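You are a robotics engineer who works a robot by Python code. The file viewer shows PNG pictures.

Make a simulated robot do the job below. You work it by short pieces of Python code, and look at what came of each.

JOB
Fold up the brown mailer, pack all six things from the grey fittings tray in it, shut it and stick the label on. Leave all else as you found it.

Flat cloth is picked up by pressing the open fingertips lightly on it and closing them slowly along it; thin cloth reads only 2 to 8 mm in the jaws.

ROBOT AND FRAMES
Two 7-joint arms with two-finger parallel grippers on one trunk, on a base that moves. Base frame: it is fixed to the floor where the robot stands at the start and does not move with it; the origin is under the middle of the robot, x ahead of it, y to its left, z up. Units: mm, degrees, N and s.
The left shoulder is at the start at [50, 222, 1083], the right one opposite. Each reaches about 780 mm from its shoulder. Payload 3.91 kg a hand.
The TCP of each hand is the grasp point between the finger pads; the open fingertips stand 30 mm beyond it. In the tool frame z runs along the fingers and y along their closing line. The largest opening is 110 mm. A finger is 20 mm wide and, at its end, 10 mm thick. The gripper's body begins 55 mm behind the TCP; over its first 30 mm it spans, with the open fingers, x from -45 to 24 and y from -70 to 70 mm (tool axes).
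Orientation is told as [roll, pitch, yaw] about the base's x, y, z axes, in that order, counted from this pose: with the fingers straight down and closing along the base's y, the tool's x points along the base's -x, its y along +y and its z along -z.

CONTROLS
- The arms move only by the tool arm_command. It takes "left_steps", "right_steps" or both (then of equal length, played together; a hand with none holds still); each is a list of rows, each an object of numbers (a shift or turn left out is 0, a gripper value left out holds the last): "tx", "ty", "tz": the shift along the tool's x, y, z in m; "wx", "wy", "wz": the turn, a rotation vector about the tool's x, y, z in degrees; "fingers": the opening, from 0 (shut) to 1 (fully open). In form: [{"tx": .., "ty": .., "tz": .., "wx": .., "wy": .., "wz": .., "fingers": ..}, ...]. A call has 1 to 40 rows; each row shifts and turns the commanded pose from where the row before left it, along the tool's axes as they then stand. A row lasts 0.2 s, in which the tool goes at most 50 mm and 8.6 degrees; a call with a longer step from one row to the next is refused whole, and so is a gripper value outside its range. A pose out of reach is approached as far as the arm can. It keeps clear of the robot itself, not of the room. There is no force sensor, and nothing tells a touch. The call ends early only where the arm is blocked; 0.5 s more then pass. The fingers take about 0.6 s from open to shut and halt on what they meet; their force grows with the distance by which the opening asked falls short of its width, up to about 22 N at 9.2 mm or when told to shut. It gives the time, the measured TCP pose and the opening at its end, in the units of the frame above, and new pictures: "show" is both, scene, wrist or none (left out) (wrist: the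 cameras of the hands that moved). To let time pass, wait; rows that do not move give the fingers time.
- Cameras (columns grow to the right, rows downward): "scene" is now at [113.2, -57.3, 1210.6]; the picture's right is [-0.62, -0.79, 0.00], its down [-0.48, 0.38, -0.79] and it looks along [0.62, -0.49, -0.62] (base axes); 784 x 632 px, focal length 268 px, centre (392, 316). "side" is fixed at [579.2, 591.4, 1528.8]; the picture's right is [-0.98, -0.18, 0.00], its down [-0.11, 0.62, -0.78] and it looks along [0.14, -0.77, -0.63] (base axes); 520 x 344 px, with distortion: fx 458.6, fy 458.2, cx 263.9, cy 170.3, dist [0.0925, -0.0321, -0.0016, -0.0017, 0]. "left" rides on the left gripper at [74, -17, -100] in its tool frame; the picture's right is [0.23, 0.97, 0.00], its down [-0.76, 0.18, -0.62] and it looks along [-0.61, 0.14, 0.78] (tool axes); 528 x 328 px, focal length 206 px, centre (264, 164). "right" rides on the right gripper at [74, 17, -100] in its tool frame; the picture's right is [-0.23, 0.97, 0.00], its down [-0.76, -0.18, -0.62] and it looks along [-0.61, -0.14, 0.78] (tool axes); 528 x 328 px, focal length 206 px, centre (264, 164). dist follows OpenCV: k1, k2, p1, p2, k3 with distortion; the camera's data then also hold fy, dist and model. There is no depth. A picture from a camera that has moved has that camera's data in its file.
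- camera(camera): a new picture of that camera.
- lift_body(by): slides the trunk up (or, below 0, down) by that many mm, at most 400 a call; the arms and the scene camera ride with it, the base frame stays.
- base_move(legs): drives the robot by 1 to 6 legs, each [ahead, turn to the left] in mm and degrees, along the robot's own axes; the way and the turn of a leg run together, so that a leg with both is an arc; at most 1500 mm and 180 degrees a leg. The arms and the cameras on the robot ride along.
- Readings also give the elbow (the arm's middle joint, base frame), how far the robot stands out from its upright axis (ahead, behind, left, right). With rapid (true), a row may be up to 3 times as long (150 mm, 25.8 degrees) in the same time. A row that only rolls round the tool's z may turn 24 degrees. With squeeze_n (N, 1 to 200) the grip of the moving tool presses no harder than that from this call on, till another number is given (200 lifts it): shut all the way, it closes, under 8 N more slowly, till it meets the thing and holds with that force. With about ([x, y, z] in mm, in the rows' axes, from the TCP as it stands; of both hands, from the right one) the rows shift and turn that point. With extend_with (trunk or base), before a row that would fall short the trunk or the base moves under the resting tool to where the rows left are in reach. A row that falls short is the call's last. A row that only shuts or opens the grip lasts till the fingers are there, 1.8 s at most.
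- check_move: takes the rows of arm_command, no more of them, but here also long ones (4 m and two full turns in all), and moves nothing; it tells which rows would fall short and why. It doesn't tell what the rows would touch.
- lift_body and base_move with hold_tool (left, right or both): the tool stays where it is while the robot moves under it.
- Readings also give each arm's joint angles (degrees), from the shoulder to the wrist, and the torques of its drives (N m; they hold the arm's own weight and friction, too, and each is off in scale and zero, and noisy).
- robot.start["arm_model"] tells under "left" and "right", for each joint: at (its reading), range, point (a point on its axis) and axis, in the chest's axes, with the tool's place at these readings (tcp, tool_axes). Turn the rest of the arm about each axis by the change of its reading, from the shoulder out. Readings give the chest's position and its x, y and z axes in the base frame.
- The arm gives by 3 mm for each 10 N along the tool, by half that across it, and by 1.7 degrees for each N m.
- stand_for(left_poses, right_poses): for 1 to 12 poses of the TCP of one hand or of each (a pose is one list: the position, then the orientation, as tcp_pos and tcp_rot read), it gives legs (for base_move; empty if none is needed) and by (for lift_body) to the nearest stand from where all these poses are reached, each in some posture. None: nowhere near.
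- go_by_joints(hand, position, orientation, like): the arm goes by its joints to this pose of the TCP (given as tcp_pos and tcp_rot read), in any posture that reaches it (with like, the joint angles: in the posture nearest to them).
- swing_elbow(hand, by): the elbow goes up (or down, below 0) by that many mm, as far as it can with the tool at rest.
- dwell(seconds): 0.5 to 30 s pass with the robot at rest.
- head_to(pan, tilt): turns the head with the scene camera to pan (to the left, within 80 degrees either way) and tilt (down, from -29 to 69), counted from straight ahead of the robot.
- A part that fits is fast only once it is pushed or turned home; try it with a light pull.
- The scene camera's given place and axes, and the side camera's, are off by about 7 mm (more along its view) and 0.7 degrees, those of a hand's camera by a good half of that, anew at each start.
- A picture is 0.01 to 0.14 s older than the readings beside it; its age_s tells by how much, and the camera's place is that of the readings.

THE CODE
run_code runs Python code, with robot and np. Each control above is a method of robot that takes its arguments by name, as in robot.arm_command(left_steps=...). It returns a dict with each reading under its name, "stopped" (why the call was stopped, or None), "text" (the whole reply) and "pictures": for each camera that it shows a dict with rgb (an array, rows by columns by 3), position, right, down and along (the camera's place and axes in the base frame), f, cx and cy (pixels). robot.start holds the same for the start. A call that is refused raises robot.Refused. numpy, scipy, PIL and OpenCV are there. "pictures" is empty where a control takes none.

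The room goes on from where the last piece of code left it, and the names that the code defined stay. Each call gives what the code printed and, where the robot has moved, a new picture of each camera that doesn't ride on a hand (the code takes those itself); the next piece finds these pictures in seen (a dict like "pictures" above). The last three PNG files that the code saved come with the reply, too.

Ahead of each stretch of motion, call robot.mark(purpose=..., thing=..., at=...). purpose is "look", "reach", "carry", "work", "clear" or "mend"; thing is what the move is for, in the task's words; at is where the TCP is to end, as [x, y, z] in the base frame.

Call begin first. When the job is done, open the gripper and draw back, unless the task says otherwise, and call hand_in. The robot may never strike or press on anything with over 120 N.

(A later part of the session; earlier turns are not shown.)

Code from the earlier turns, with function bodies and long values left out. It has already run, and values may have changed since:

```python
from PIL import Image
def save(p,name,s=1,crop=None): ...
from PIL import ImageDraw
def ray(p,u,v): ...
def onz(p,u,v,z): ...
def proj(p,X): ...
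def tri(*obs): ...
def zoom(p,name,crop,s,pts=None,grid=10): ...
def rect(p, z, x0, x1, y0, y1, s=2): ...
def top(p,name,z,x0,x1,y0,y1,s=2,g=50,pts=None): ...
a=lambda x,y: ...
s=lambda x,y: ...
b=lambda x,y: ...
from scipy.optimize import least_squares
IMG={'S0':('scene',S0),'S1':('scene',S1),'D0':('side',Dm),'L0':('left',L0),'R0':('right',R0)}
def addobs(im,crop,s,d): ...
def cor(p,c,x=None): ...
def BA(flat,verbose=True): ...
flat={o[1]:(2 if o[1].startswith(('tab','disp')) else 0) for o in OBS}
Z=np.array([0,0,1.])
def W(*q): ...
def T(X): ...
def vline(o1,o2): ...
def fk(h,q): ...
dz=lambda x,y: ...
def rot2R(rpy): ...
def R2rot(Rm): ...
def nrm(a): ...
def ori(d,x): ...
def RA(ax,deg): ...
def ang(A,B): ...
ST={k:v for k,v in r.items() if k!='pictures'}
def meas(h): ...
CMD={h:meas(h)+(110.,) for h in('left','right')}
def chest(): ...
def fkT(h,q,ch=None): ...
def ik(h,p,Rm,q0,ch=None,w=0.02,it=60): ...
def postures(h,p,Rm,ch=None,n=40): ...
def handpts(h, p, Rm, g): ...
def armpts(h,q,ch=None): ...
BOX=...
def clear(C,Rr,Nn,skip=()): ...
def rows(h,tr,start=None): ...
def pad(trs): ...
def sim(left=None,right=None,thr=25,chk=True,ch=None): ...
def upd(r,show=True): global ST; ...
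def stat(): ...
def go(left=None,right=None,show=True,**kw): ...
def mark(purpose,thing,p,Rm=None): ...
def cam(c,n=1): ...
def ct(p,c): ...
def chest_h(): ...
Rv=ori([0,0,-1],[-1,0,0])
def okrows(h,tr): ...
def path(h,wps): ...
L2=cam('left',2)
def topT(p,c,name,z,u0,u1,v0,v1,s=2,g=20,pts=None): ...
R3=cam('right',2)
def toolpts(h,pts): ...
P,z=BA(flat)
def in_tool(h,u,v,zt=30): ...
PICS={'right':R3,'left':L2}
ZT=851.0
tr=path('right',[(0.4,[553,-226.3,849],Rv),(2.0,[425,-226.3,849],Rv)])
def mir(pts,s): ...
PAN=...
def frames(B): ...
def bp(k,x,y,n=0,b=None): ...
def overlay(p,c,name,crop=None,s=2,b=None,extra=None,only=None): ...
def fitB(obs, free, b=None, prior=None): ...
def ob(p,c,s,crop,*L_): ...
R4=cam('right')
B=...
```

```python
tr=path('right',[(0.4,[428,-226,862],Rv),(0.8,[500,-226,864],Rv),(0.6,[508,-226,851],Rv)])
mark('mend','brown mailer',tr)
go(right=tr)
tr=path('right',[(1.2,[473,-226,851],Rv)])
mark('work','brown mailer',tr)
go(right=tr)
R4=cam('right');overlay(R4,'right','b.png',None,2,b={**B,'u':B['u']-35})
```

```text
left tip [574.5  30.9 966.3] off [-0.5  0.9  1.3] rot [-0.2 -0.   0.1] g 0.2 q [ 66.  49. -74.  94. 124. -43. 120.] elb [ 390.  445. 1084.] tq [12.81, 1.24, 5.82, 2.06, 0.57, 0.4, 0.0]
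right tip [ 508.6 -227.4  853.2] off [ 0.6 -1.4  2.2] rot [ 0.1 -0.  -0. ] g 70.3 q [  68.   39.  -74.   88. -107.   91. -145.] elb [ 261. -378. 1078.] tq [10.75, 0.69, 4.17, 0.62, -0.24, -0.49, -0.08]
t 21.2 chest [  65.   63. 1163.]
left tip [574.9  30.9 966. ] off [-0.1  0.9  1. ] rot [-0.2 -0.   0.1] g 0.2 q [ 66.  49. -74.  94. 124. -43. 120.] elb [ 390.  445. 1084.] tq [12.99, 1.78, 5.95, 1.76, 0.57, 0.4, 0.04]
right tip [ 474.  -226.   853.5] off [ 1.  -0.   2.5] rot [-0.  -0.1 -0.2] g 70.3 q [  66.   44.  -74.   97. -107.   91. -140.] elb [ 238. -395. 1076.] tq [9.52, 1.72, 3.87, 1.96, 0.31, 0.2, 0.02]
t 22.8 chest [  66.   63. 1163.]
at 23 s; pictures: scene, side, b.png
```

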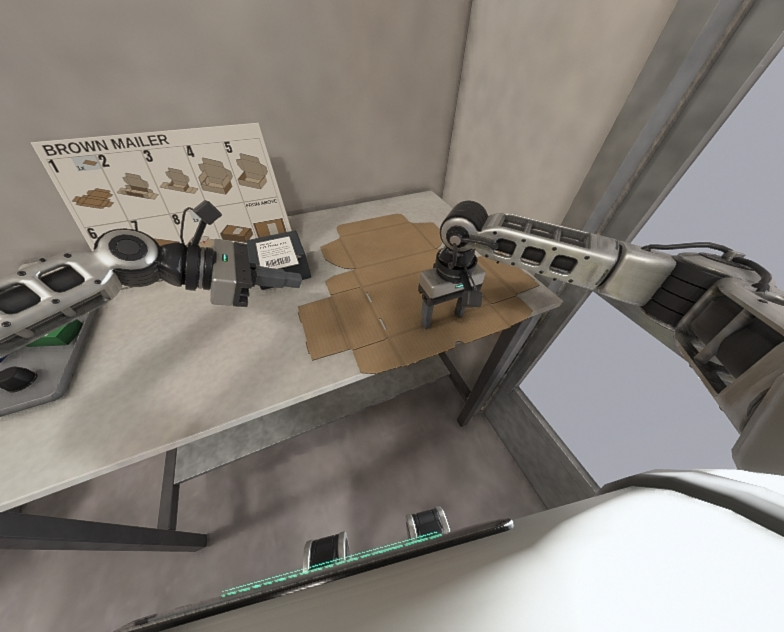

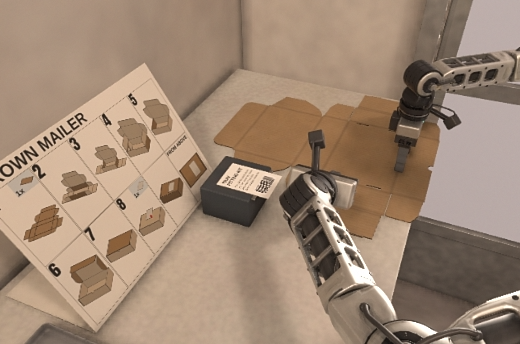

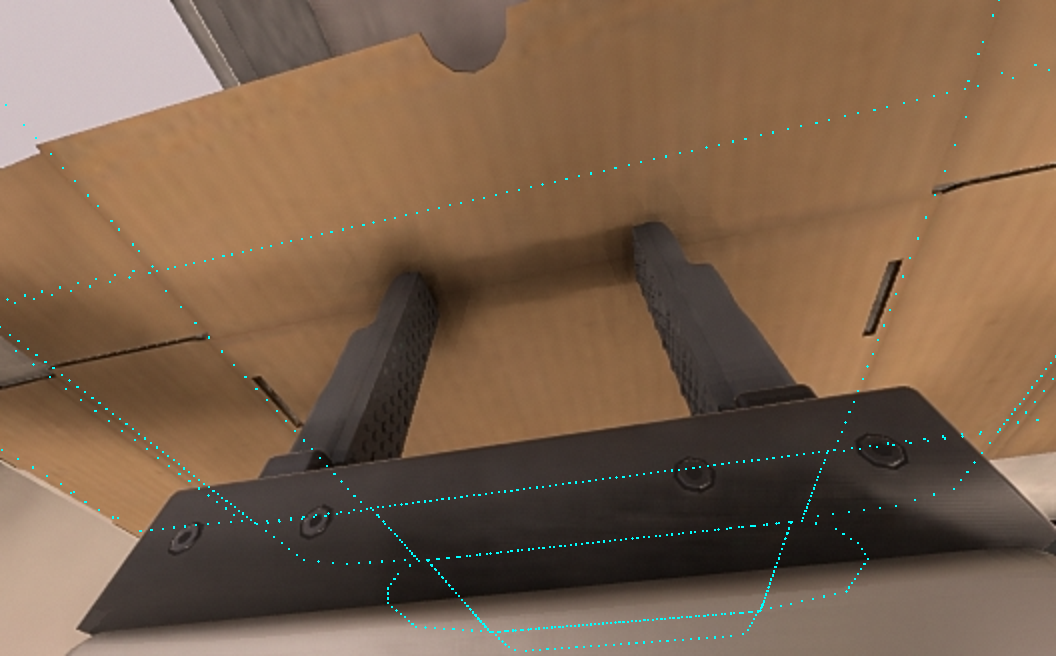

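```python
B=fitB(ob(R4,'right',2,(0,0),(37,145,'front',-153.5,-125),(208,336,'base',-83,-125),(934,189,'base',-83,125),(419,33,'front',-153.5,-11),(507,9,'front',-153.5,11),(882,298,'base',-43,122)),['u','v','yaw'])
def RP(e): return ori([np.cos(np.radians(e)),0,-np.sin(np.radians(e))],[0,1,0])
def simq(h,tr,every=3):
    q=np.array(ST[h+'_joint angles'])
    for i,(p,Rm,g) in enumerate(tr):
        q,e=ik(h,p,Rm,q)
        if i%every==0 or i==len(tr)-1:print(i,p.round(0),q.round(0),'elb',fkT(h,q)[2][3].round(0),round(e,1))
wp=[(0.8,[460,-230,890],Rv,60),(1.6,[400,-260,900],ori([.6,0,-.8],[-.5,.7,-.4]),50),(1.6,[380,-266,855],RP(5),40),(0.8,[414,-266,852],RP(5),40),(1.4,[300,-266,852],RP(5)),(1.5,[320,-266,890],RP(45)),(1.5,[380,-266,900],RP(90))]
tr=path('right',wp);simq('right',tr);sim(right=tr)
```

```text
{'u': 555.6, 'v': -225.2, 'yaw': -0.2} res [2.2 2.5 2.8 0.3 0.4 1.4]
right slowed 1.32
0 [ 472. -226.  856.] [  66.   44.  -74.   98. -107.   91. -140.] elb [ 239. -396. 1076.] 0.0
3 [ 464. -229.  883.] [  68.   46.  -72.  101. -104.   94. -139.] elb [ 235. -403. 1087.] 0.0
6 [ 453. -233.  893.] [  68.   50.  -71.  106. -104.   94. -135.] elb [ 220. -413. 1091.] 0.0
9 [ 434. -243.  897.] [  63.   60.  -68.  119. -109.   85. -120.] elb [ 170. -438. 1094.] 0.0
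12 [ 414. -254.  899.] [  55.   72.  -66.  132. -123.   71.  -96.] elb [ 108. -456. 1108.] 0.0
15 [ 400. -260.  900.] [  46.   81.  -68.  141. -142.   59.  -72.] elb [  65. -461. 1124.] 0.0
18 [ 392. -263.  891.] [ -30.   68.   -1.  143. -164.   47.  -68.] elb [ -20. -427. 1055.] 0.0
21 [ 385. -265.  874.] [ -42.   34.    7.  135. -164.   20.  -88.] elb [-108. -303.  969.] 0.0
24 [ 381. -266.  859.] [ -43.   26.    4.  124. -164.   -3.  -86.] elb [-118. -261.  954.] 0.0
27 [ 386. -266.  854.] [ -41.   25.    3.  121. -164.   -6.  -86.] elb [-112. -257.  946.] 0.0
30 [ 412. -266.  852.] [ -35.   24.    1.  119. -164.   -3.  -86.] elb [ -90. -258.  930.] 0.0
33 [ 398. -266.  852.] [ -38.   25.    2.  120. -164.   -5.  -86.] elb [-102. -257.  938.] 0.0
36 [ 347. -266.  852.] [ -50.   25.    5.  123. -164.  -12.  -85.] elb [-141. -254.  974.] 0.0
39 [ 304. -266.  852.] [ -59.   26.    7.  124. -164.  -20.  -85.] elb [-168. -251. 1008.] 0.0
42 [ 301. -266.  855.] [ -61.   26.    9.  127. -164.  -16.  -85.] elb [-173. -251. 1016.] 0.0
45 [ 306. -266.  869.] [ -63.   28.   14.  139. -164.    6.  -80.] elb [-177. -263. 1029.] 0.0
48 [ 314. -266.  884.] [ -61.   41.   21.  144. -163.   35.  -65.] elb [-148. -326. 1042.] 51.6
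51 [ 324. -266.  891.] [ -59.   66.   28.  144. -153.   54.  -45.] elb [ -68. -418. 1091.] 71.2
54 [ 344. -266.  896.] [ -49.   97.   28.  144. -126.   59.  -32.] elb [  59. -463. 1180.] 0.7
57 [ 367. -266.  899.] [-51. 118.  34. 129. -96.  58. -39.] elb [ 146. -442. 1245.] 0.0
60 [ 380. -266.  900.] [-55. 126.  37. 120. -83.  61. -47.] elb [ 182. -425. 1257.] 0.0
n 61 near {('right', 'table', 'finger'): (np.float64(5.2), 0), ('right', 'IK'): (32, 53)} hands (np.float64(193.0), 'finger', 'body', 0)
right q [-55. 126.  37. 120. -83.  61. -47.] elbow [ 182. -425. 1257.] max step 18 8.2
every row is in reach
at 23 s; pictures: scene, side
```

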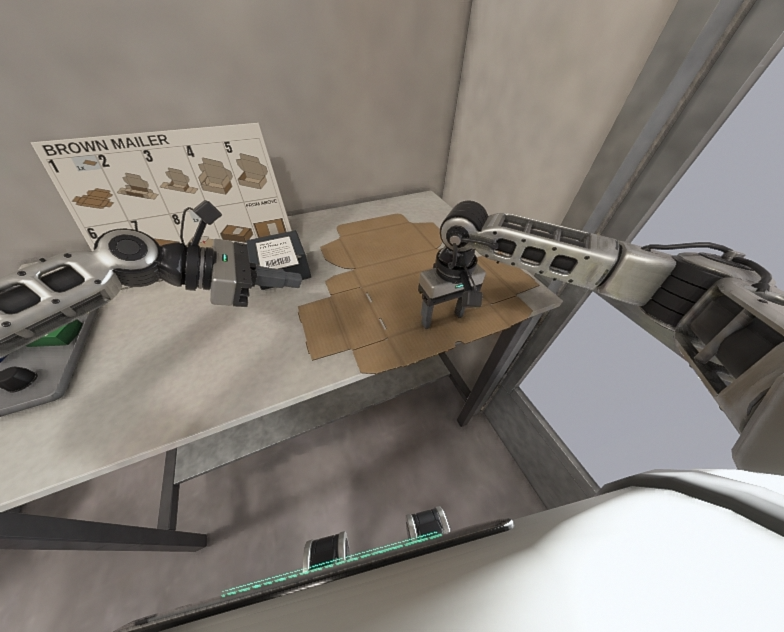

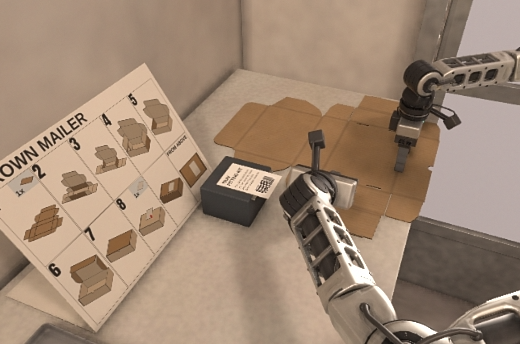

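```python
def RLh(e,yaw=0): return RA(Z,yaw)@ori([0,-np.cos(np.radians(e)),-np.sin(np.radians(e))],[0,-1,1] if e>60 else [0,0,1])
def fromC(C,Rm,g,sy=1,x=0): return np.array(C,float)-Rm@np.array([x,sy*g/2,0])   # hand tip centre from the pad-tip point of one finger
print(RP(45)[:,1])
Ku,Kz=B['u']-82,852.0
vR=-262
def fw(phi,e,s=None,r=None,g=100):
    w=np.array([-np.cos(np.radians(phi)),0,np.sin(np.radians(phi))]);K=np.array([Ku,vR,Kz]);Rm=RP(e)
    C=K+71.5*w+s*Rm[:,2] if s is not None else K+r*w
    return fromC(C,Rm,g,SY),Rm,g
SY=1 if RP(45)[2,1]<0 else -1
g=100
wp=[(0.6,[468,-230,880],Rv,80),(2.2,fromC([378,vR,872],RP(50),g,SY),RP(50),g),(0.8,fromC([392,vR,838],RP(45),g,SY),RP(45),g),(0.6,fromC([412,vR,835],RP(45),g,SY),RP(45),g)]
tr=path('right',wp)
tl=path('left',[(1.2,[585,-40,925],RLh(36),50),(1.8,[588,-135,875],RLh(42),70),(0.9,[588,-140,857.5],RLh(42),70)])
simq('right',tr);sim(tl,tr)
sv=dict(CMD);svq=dict(ST)
CMD['right']=tr[-1];CMD['left']=tl[-1]
tf=path('right',[(0.4,*fw(0,45,14)),(0.7,*fw(20,47,14)),(0.7,*fw(45,55,15)),(0.7,*fw(70,70,18)),(0.6,*fw(90,78,r=53)),(0.7,*fw(115,82,r=53))])
CMD.update(sv);sim(tl,tr+tf,chk=False)
```

```text
[ 0.71 -0.    0.71]
right slowed 1.66
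0 [ 473. -226.  855.] [  66.   44.  -74.   98. -107.   91. -140.] elb [ 239. -396. 1076.] 0.0
3 [ 469. -229.  876.] [  68.   45.  -73.  100. -105.   93. -140.] elb [ 237. -400. 1084.] 0.0
6 [ 464. -233.  885.] [  68.   47.  -72.  102. -104.   93. -137.] elb [ 229. -406. 1087.] 0.0
9 [ 455. -239.  891.] [  65.   53.  -69.  108. -104.   89. -126.] elb [ 202. -422. 1088.] 0.0
12 [ 444. -246.  896.] [  60.   62.  -65.  116. -106.   79. -106.] elb [ 159. -441. 1092.] 0.0
15 [ 432. -253.  900.] [  53.   71.  -62.  126. -115.   68.  -80.] elb [ 113. -454. 1102.] 0.0
18 [ 423. -258.  903.] [  47.   76.  -62.  134. -129.   61.  -52.] elb [  84. -458. 1111.] 0.0
21 [ 417. -262.  904.] [  42.   79.  -62.  138. -141.   59.  -34.] elb [  71. -459. 1114.] 0.0
24 [ 417. -262.  900.] [  39.   80.  -63.  139. -149.   56.  -28.] elb [  66. -459. 1114.] 0.0
27 [ 423. -262.  881.] [  36.   78.  -65.  137. -158.   53.  -25.] elb [  67. -457. 1105.] 0.0
30 [ 431. -262.  872.] [  35.   76.  -65.  135. -160.   52.  -24.] elb [  72. -456. 1096.] 0.0
33 [ 445. -262.  871.] [  37.   74.  -65.  132. -158.   52.  -26.] elb [  82. -453. 1088.] 0.0
34 [ 447. -262.  870.] [  37.   73.  -65.  131. -158.   53.  -27.] elb [  84. -453. 1086.] 0.0
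n 35 near {('right', 'table', 'finger'): (np.float64(3.9), 0), ('left', 'table', 'finger'): (np.float64(1.1), 19)} hands (np.float64(108.5), 'finger', 'finger', 12)
left q [ 71.  13. -89.  63. 108. -39. 134.] elbow [ 440.  263. 1067.] max step 16 1.6
right q [  37.   73.  -65.  131. -158.   53.  -27.] elbow [  84. -453. 1086.] max step 8 8.2
every row is in reach
n 54 near {('right', 'table', 'finger'): (np.float64(3.9), 0), ('left', 'table', 'finger'): (np.float64(1.1), 19)} hands (np.float64(58.5), 'cam', 'cam', 53)
left q [ 71.  13. -89.  63. 108. -39. 134.] elbow [ 440.  263. 1067.] max step 16 1.6
right q [  68.   40.  -65.   86. -111.   92.  -61.] elbow [ 257. -385. 1084.] max step 11 8.2
at 23 s; pictures: scene, side
```

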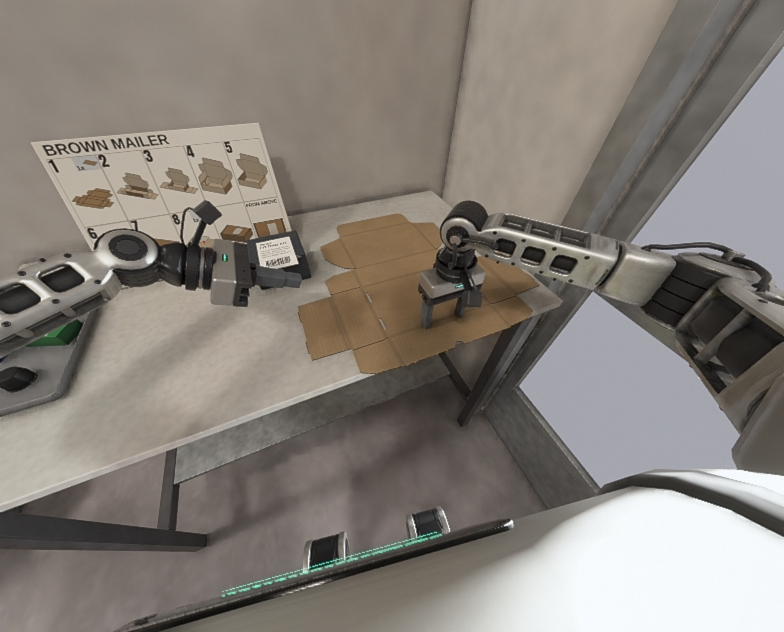

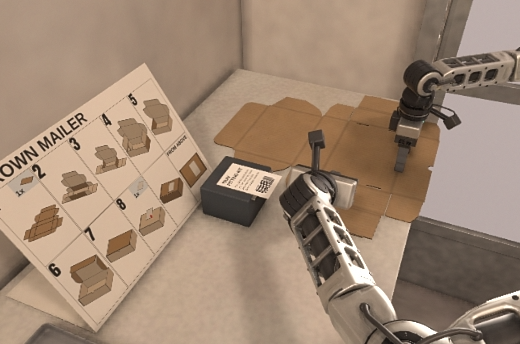

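```python
wp=[(0.5,[468,-230,882],Rv,80),(2.2,fromC([384,vR,872],RP(55),g,SY),RP(55),g),(0.6,fromC([393,vR,840],RP(50),g,SY),RP(50),g),(0.5,fromC([410.5,vR,836],RP(50),g,SY),RP(50),g)]
tr=path('right',wp)
tl=path('left',[(1.4,[585,-40,925],RLh(36),50),(2.0,[588,-135,875],RLh(42),70),(1.0,[588,-140,857],RLh(42),70)])
mark('reach','brown mailer: front wall',tr)
go(tl,tr)
overlay(cam('right'),'right','a.png',None,2.5)
overlay(cam('left'),'left','b.png',None,2.5)
```

```text
right slowed 1.63
left tip [ 588.  -139.9  860.5] off [0.  0.1 3.5] rot [-0.3 -0.1  0.1] g 69.9 q [ 71.  13. -89.  62. 109. -39. 134.] elb [ 441.  265. 1067.] tq [13.51, -0.26, 3.12, 1.09, 0.01, -0.1, -0.01]
right tip [ 448.5 -262.9  869.7] off [-0.3 -0.9  1.5] rot [-0.1 -0.1  0. ] g 99.8 q [  39.   72.  -63.  130. -148.   57.  -33.] elb [  96. -447. 1082.] tq [6.86, 4.59, 4.63, 2.78, -0.34, -0.3, 0.01]
t 29.3 chest [  65.   65. 1163.]
at 29 s; pictures: scene, side, a.png, b.png
```

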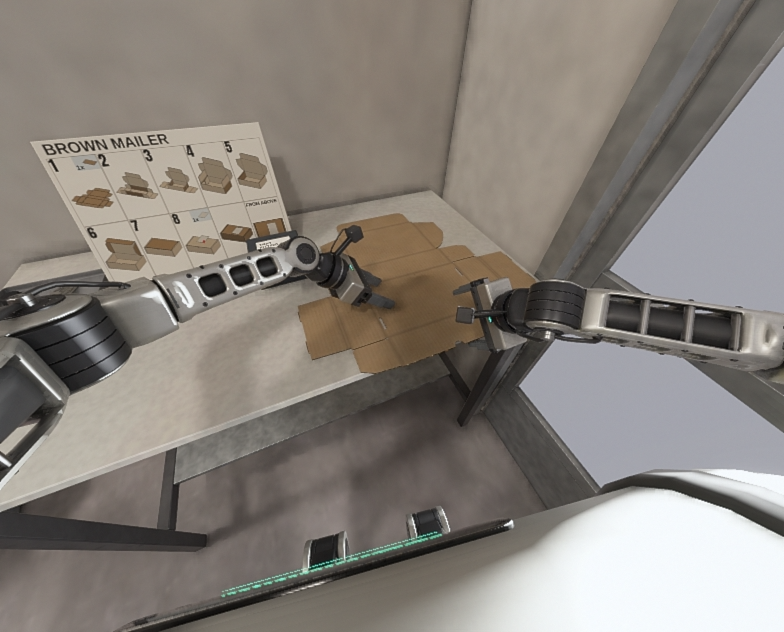

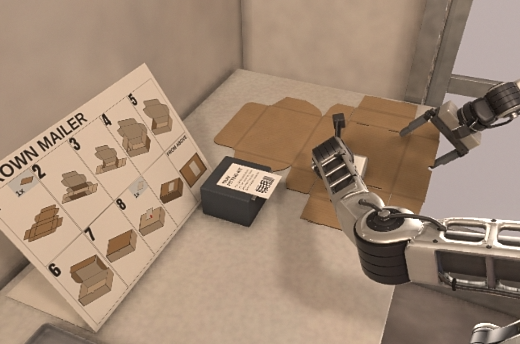

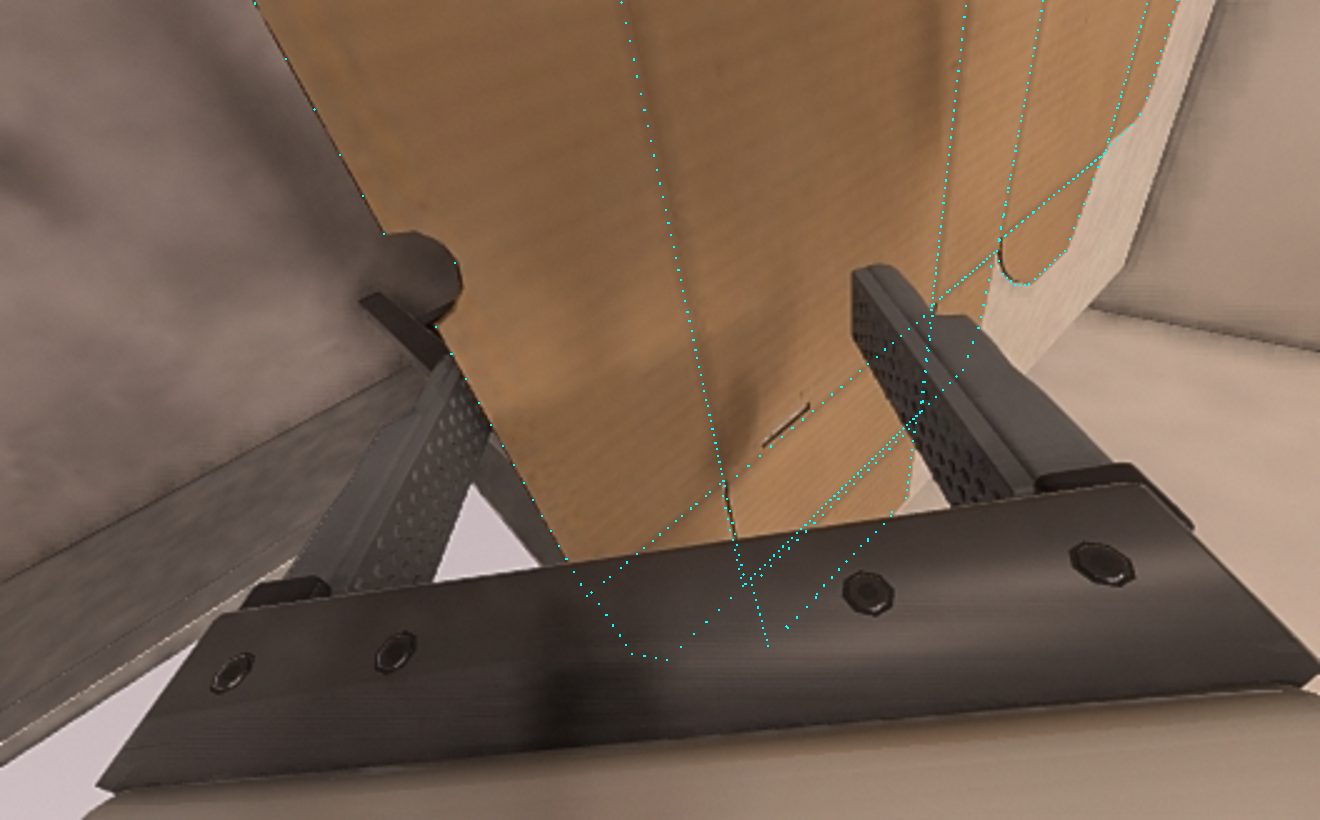

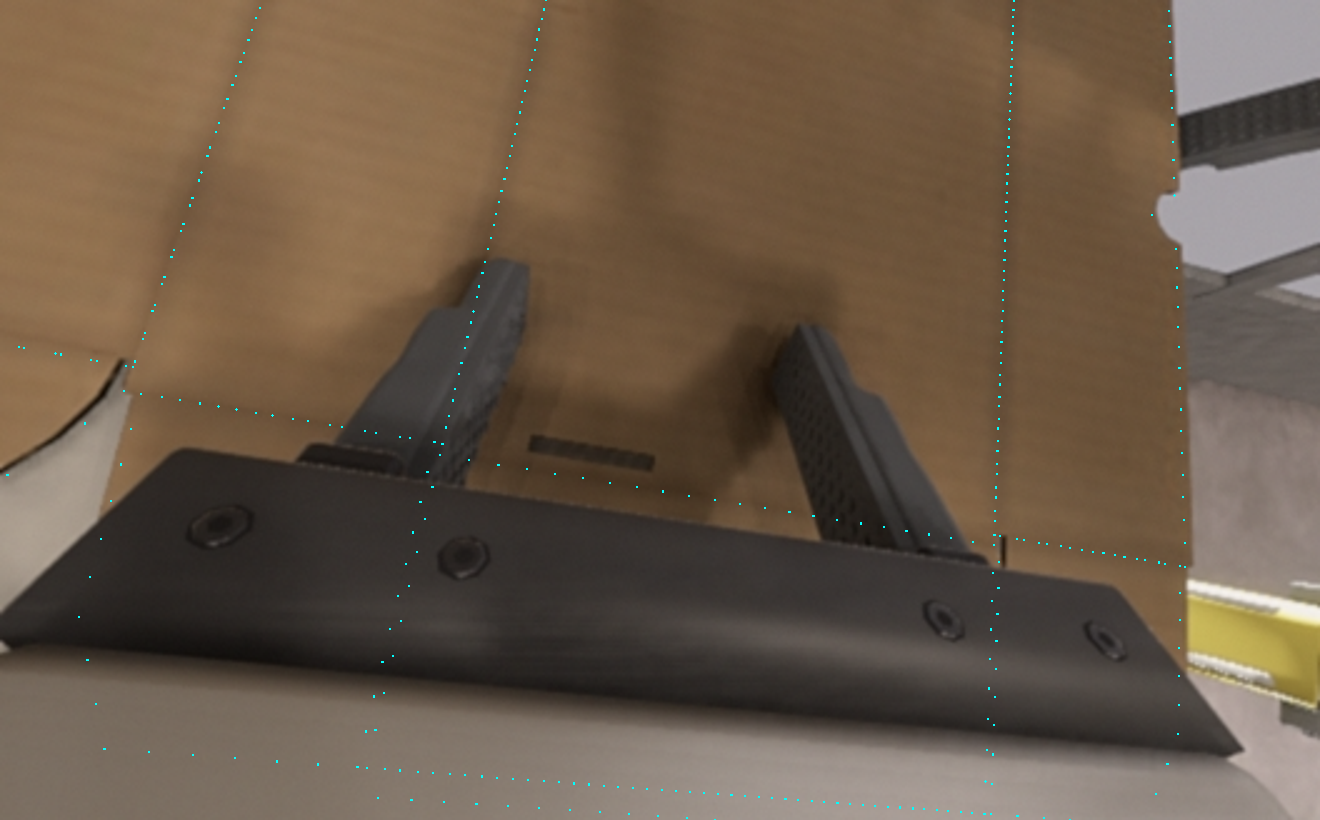

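```python
tf=path('right',[(0.4,*fw(0,50,13)),(0.6,*fw(20,51,13)),(0.6,*fw(45,57,14)),(0.6,*fw(70,70,17)),(0.5,*fw(90,78,r=53)),(0.6,*fw(112,82,r=53))])
tl=path('left',[(0.4,[588,-140,856],RLh(42),70)])
mark('work','brown mailer: front wall',tf)
go(tl,tf)
B['front']=112
overlay(cam('right'),'right','a.png',None,2.5)
overlay(cam('left'),'left','b.png',None,2.5)
overlay(cam('scene',2),'scene','c.png',(260,190,590,400),4.5)
```

```text
left tip [ 588.  -139.5  860.5] off [-0.   0.5  4.5] rot [-0.4 -0.1  0.1] g 69.9 q [ 71.  13. -89.  62. 109. -39. 133.] elb [ 441.  265. 1067.] tq [12.72, -0.61, 2.39, 1.05, -0.11, -0.26, -0.01]
right tip [ 541.1 -261.5  908. ] off [-1.8  0.5 -0.1] rot [-0.1 -0.2  0.1] g 99.8 q [  67.   41.  -63.   87. -112.   94.  -61.] elb [ 255. -386. 1081.] tq [12.13, 1.8, 4.98, 2.03, -0.02, -0.2, 0.03]
t 33.3 chest [  65.   65. 1163.]
at 33 s; pictures: scene, side, a.png, b.png, c.png
```

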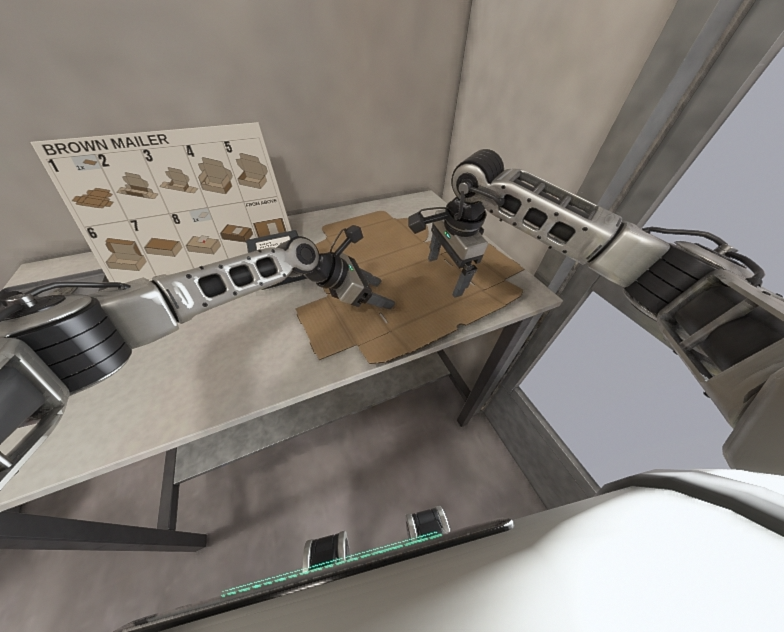

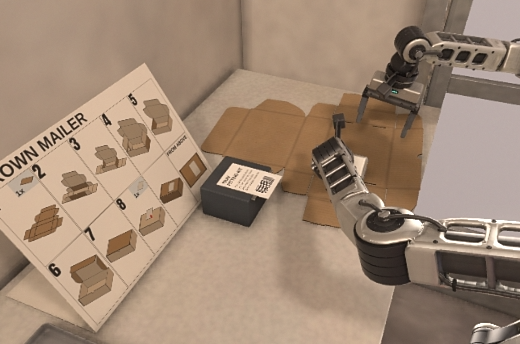

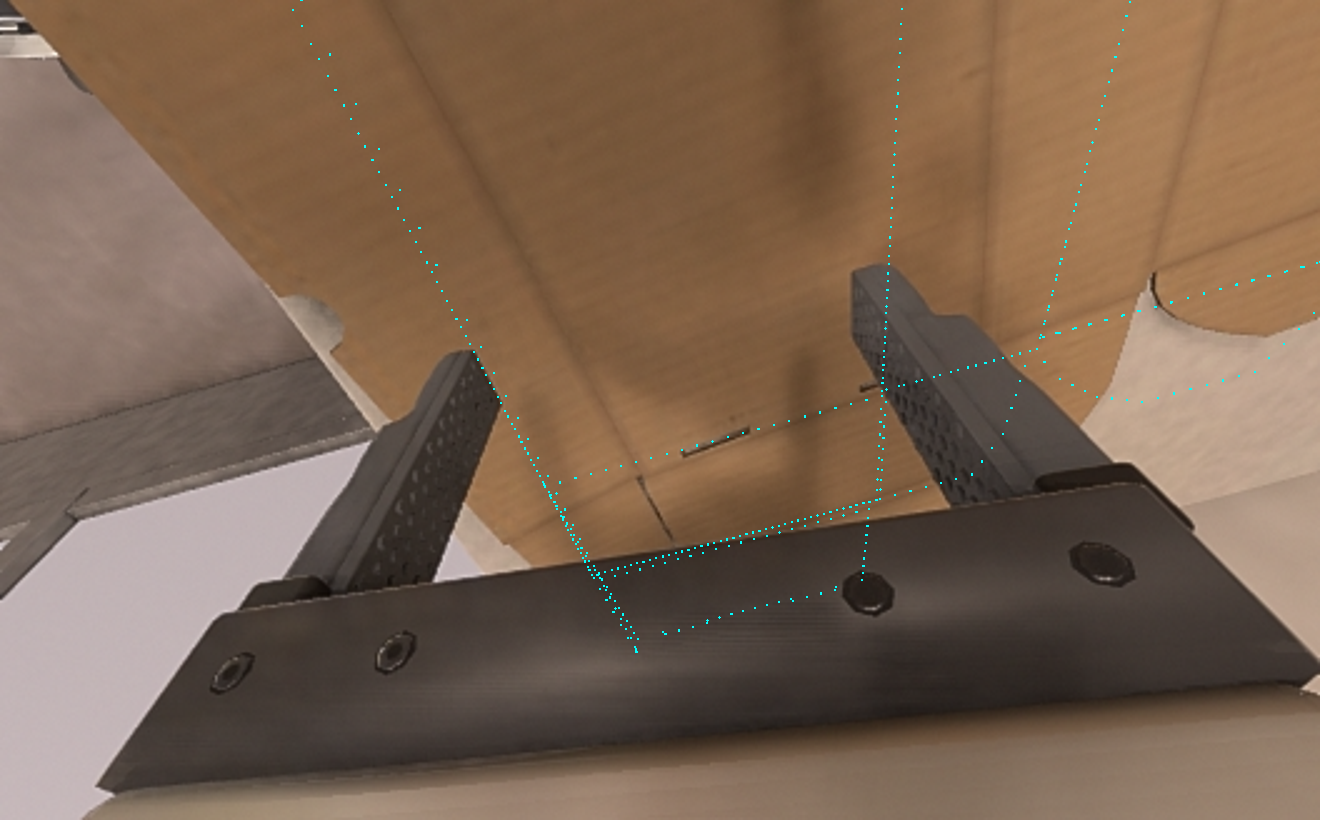

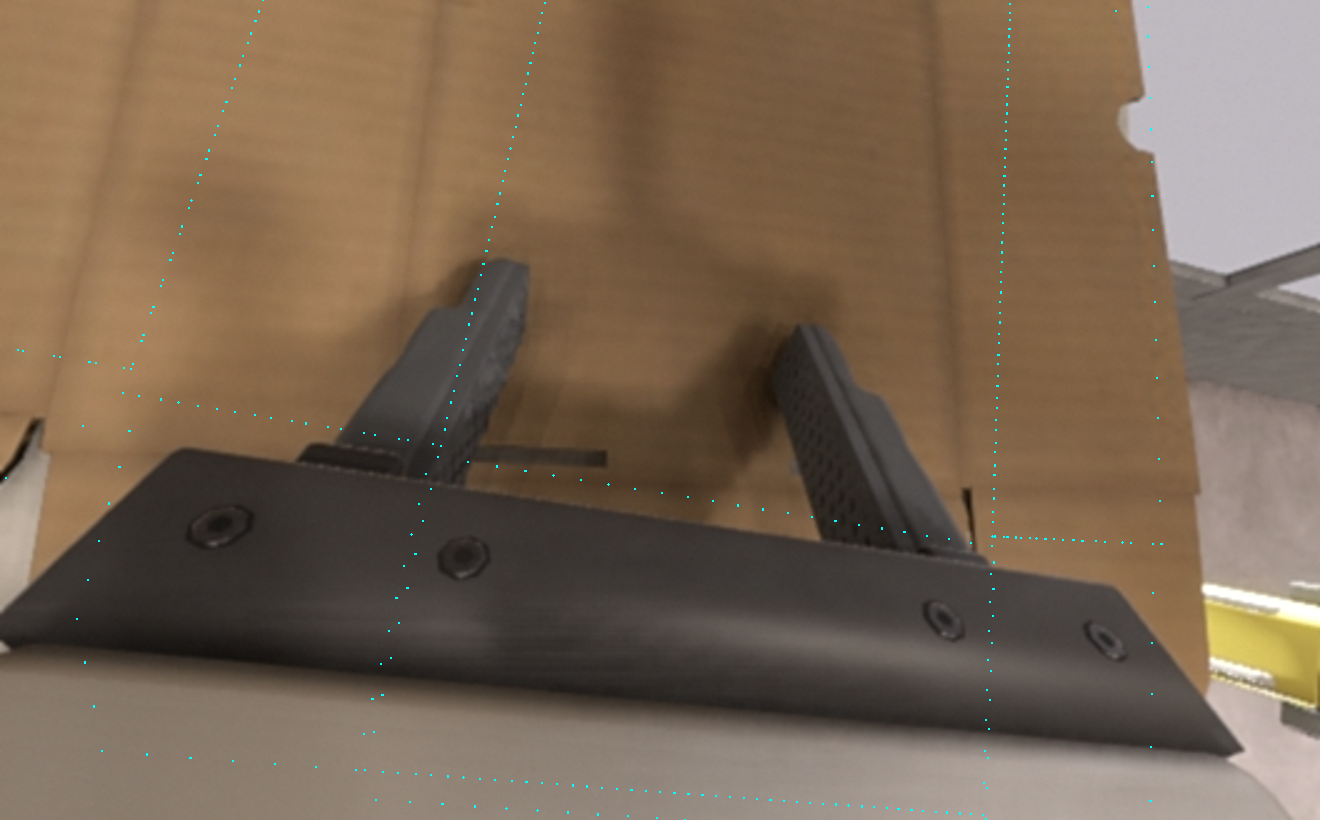

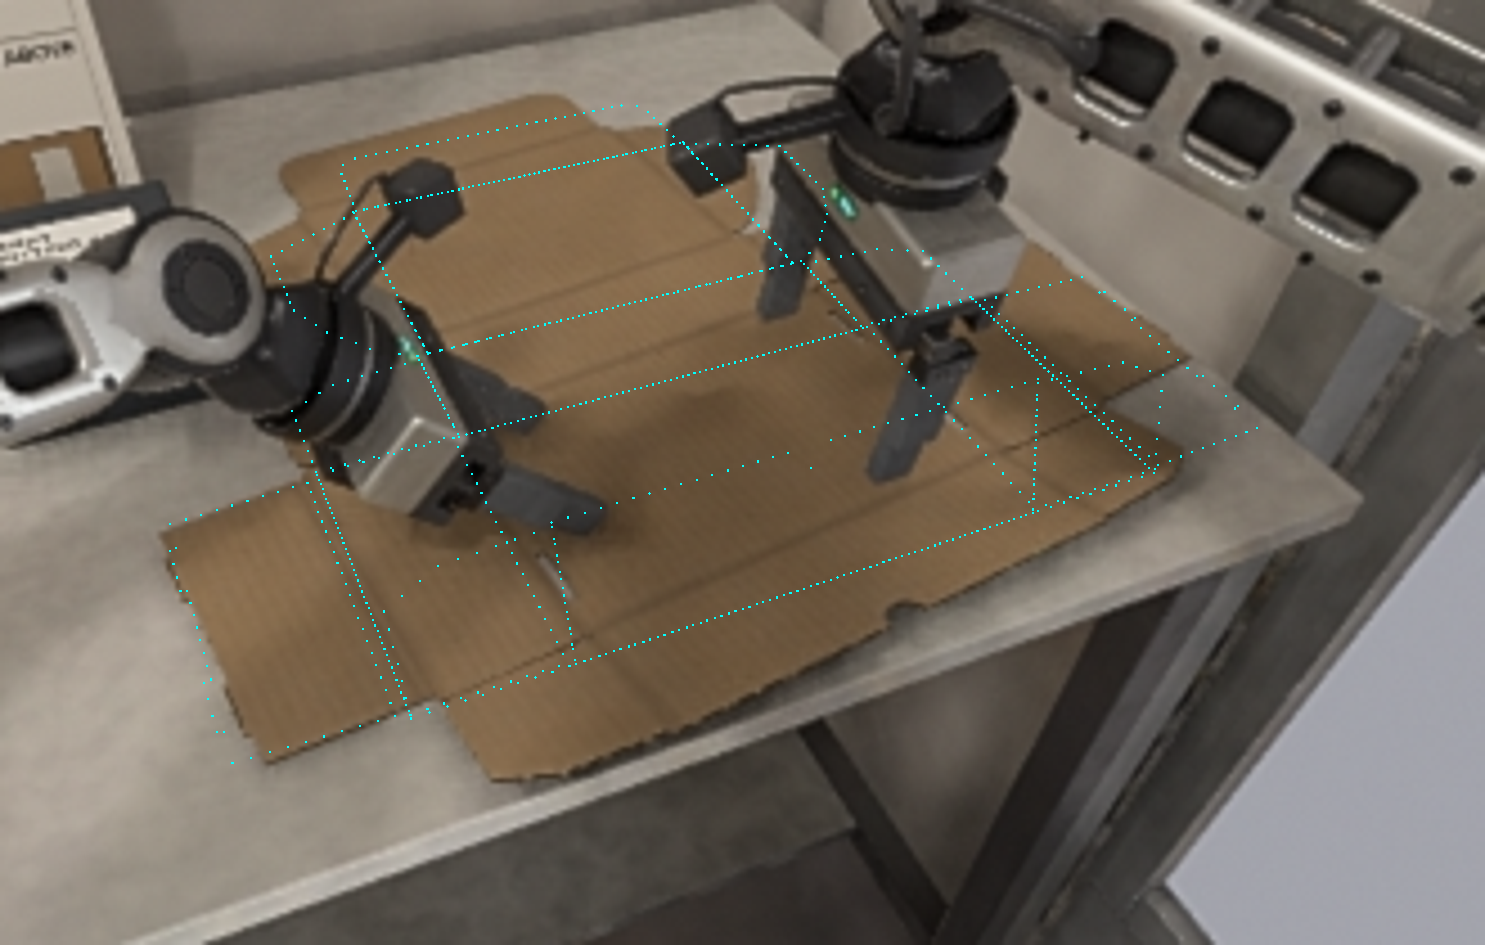

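```python
Ra=cam('right');La=cam('left');Sa=cam('scene',3);Da=cam('side',3)
B['front']=5
o=ob(Ra,'right',2.5,(0,0),(639,477,'base',-83,-125),(715,442,'base',-43,-122),(281,297,'front',-153.5,11),(330,349,'front',-153.5,-11),(1153,273,'back',155.5,-120))
o+=ob(La,'left',2.5,(0,0),(967,489,'base',-83,125),(1199,494,'front',-153.5,125),(1154,153,'front',-153.5,11),(1143,96,'front',-153.5,-11),(40,420,'back',155.5,120),(606,459,'base',26,122))
o+=ob(Sa,'scene',4.5,(260,190),(266,763,'inL',-75,278),(162,535,'inL',75,278),(493,778,'efL',-136,202),(1190,355,'inR',-75,-278))
B=fitB(o,['u','v','yaw','front'])
overlay(Sa,'scene','c.png',(260,190,590,400),4.5)
overlay(Da,'side','b.png',(190,70,460,260),5)
```

```text
{'u': 584.3, 'v': -227.1, 'yaw': 6.9, 'front': 13.0} res [1.1 0.3 1.6 3.  3.3 4.1 0.5 1.1 0.2 3.8 1.5 0.3 0.2 0.7 0.2]
at 33 s; pictures: c.png, b.png
```

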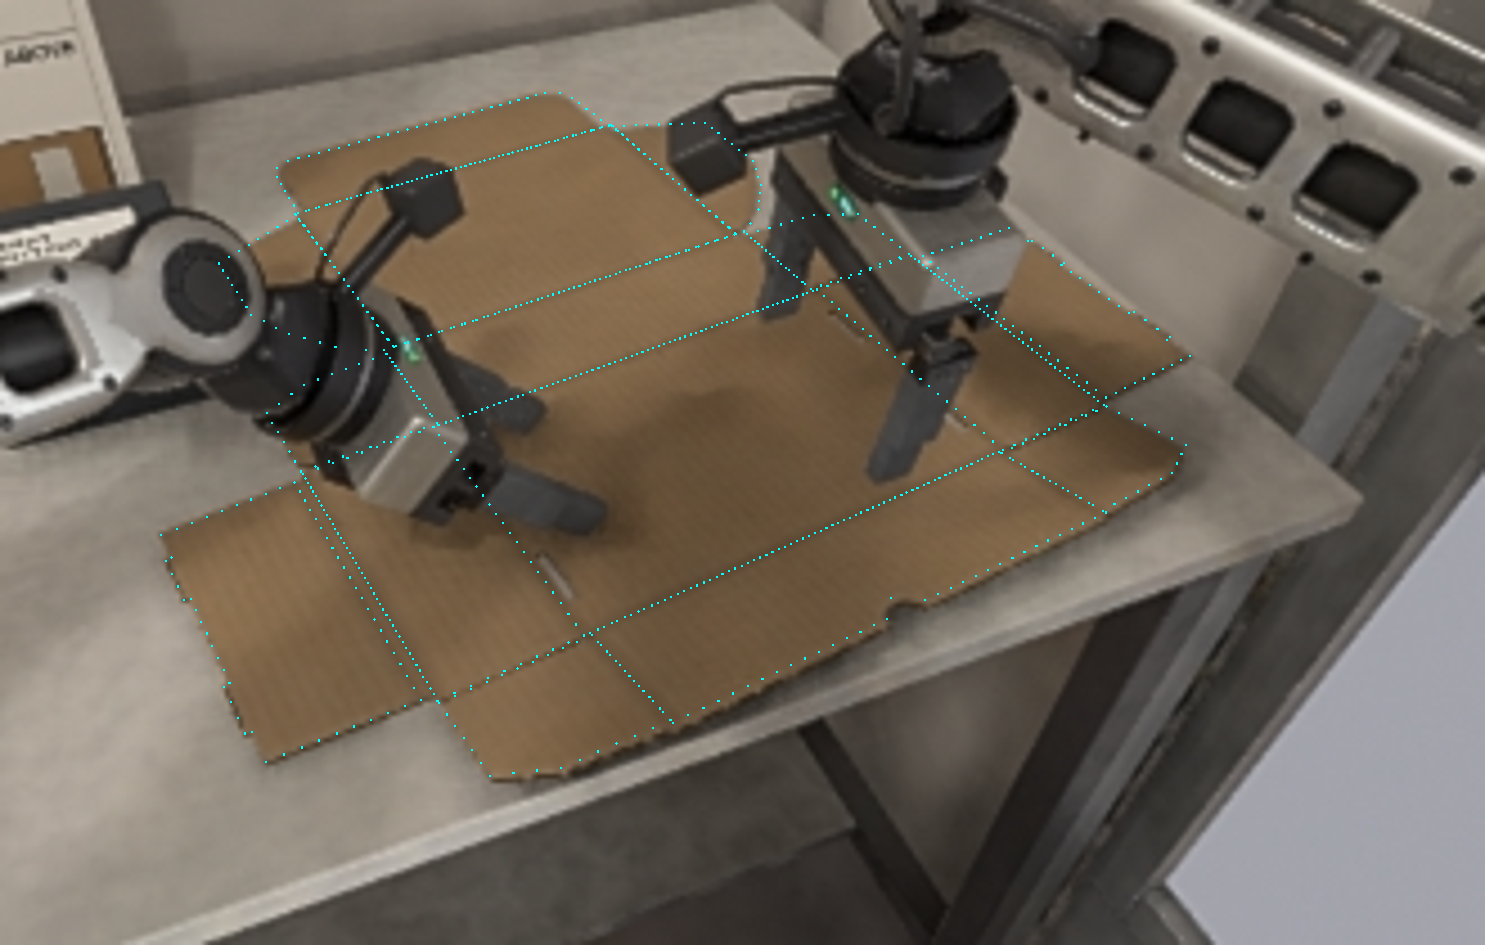

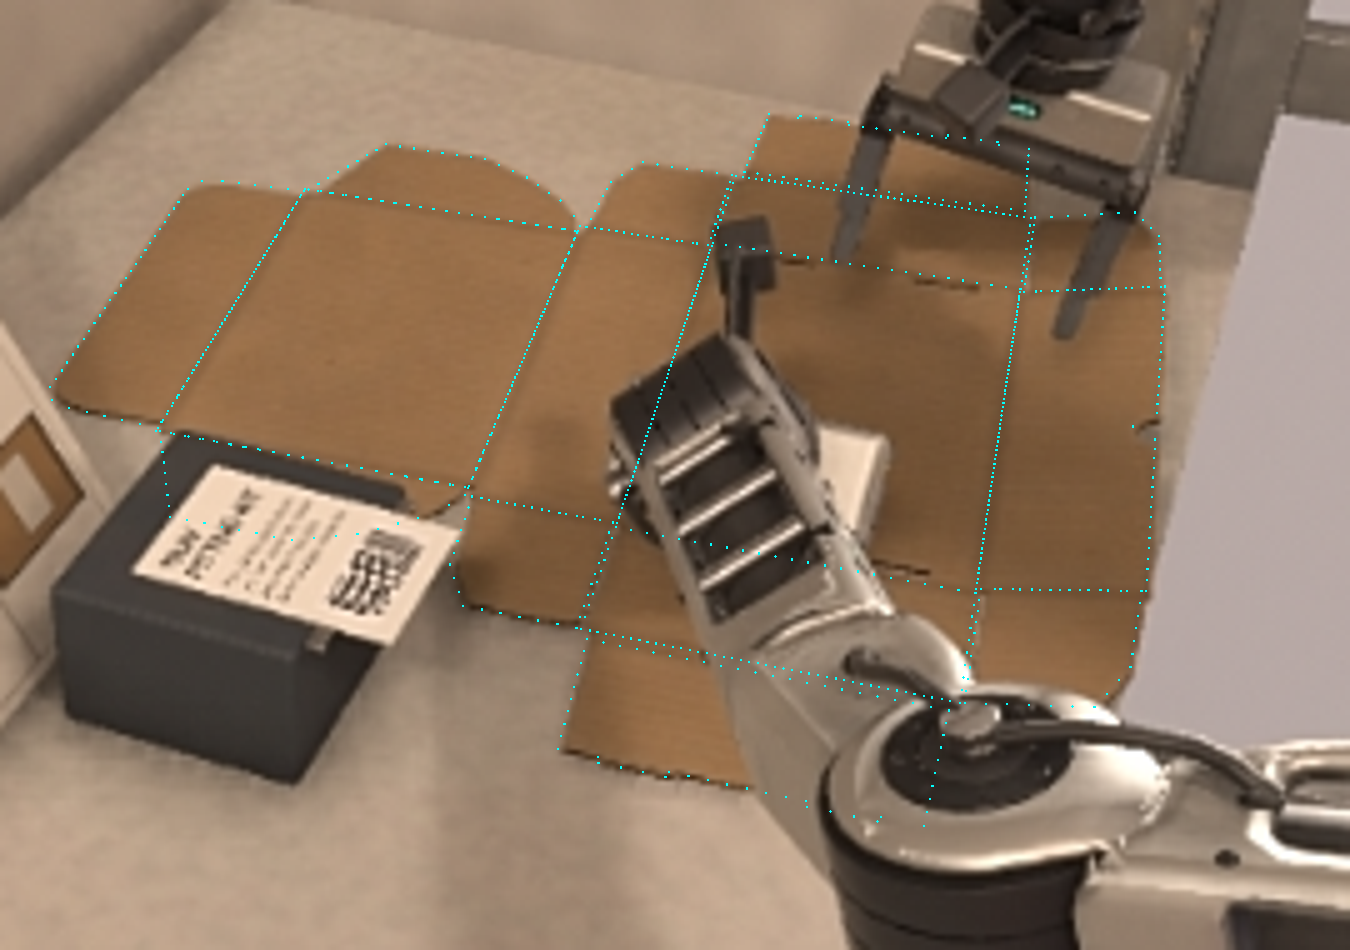

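```python
def Bm(**k): return {**B,**k}
def pinch_front(phi,r=31,y=-35,n=-0.8,b=None):
    bb={**(b or B),'front':phi};Rm,t=frames(bb)['front']
    return t+Rm@np.array([-82-r,y,n]),Rm@ori([1,0,0],[0,1,0])
p24,R24=pinch_front(24,n=-1.5);g=32
fw_=RA(Z,B['yaw'])@np.array([1.,0,0])
C1=p24;print('pad tip goal',C1)
C0=C1-52*fw_;C0[2]=862.0
wp=[(1.3,fromC([425,-268,905],RP(62),60,-1),RA(Z,3)@RP(62),60),(1.6,fromC(C0-14*fw_+[0,0,8],R24,g,-1),RA(Z,B['yaw'])@RP(30),g),(0.6,fromC(C0,R24,g,-1),R24,g)]
tr=path('right',wp);simq('right',tr)
tl=path('left',[(0.6,[588,-140,853.5],RLh(42),70)])
sim(tl,tr)
```

```text
pad tip goal [ 478.32 -275.12  863.74]
0 [ 534. -262.  910.] [  66.   43.  -62.   91. -112.   93.  -60.] elb [ 244. -390. 1079.] 0.0
3 [ 486. -265.  916.] [  59.   56.  -59.  111. -115.   85.  -54.] elb [ 182. -427. 1080.] 0.0
6 [ 450. -268.  919.] [  51.   70.  -57.  127. -121.   71.  -49.] elb [ 115. -450. 1097.] 0.0
9 [ 433. -274.  909.] [  40.   81.  -59.  134. -138.   50.  -41.] elb [  61. -458. 1123.] 0.0
12 [ 422. -281.  893.] [ -23.   79.   -8.  135. -164.   34.  -33.] elb [   9. -448. 1100.] 0.0
15 [ 423. -282.  881.] [ -32.   59.    1.  131. -164.   27.  -54.] elb [ -41. -400. 1021.] 0.0
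17 [ 433. -281.  877.] [ -29.   53.   -1.  128. -164.   24.  -59.] elb [ -42. -384.  998.] 0.0
n 18 near {('left', 'table', 'finger'): (np.float64(-2.9), 2), ('right', 'table', 'finger'): (np.float64(3.5), 17)} hands (np.float64(69.0), 'cam', 'cam', 0)
left q [ 71.  12. -89.  62. 109. -39. 133.] elbow [ 439.  262. 1066.] max step 1 0.0
right q [ -29.   53.   -1.  128. -164.   24.  -59.] elbow [ -42. -384.  998.] max step 19 4.5
every row is in reach
at 33 s; pictures: scene, side
```

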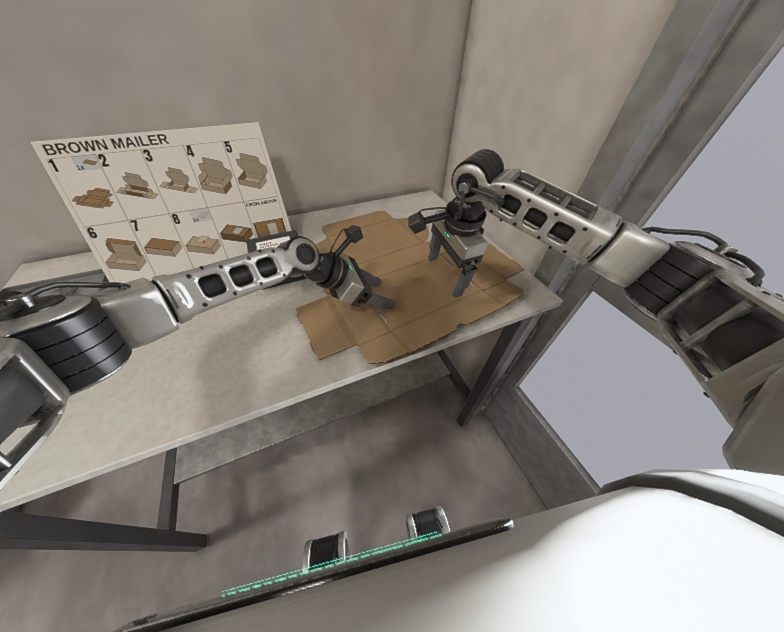

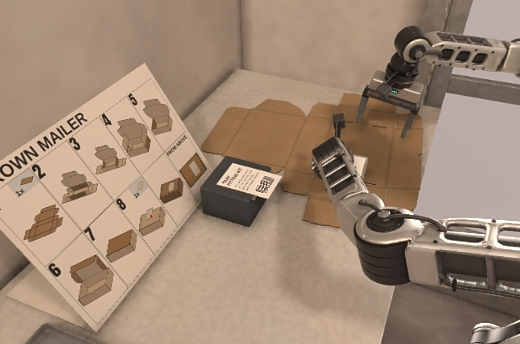

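```python
mark('mend','brown mailer: front wall',tr)
go(tl,tr)
overlay(cam('right'),'right','a.png',None,2.5,only=['front','base','efR'])
overlay(cam('side',3),'side','b.png',(300,70,500,260),6)
```

```text
left tip [ 588.4 -140.2  860.5] off [ 0.4 -0.2  7. ] rot [-0.6 -0.1  0.1] g 69.9 q [ 71.  13. -89.  62. 109. -38. 133.] elb [ 441.  268. 1065.] tq [11.11, -0.23, 0.93, 0.52, -0.39, -0.48, -0.03]
right tip [ 433.3 -280.8  876.7] off [ 0.2 -0.3  0.1] rot [-0.3  0.2 -0.1] g 31.9 q [ -27.   38.    6.  128. -144.   31.  -89.] elb [ -49. -329.  949.] tq [2.65, 4.41, 2.94, 5.23, 0.03, -0.85, 0.08]
t 39.6 chest [  65.   64. 1164.]
at 40 s; pictures: scene, side, a.png, b.png
```

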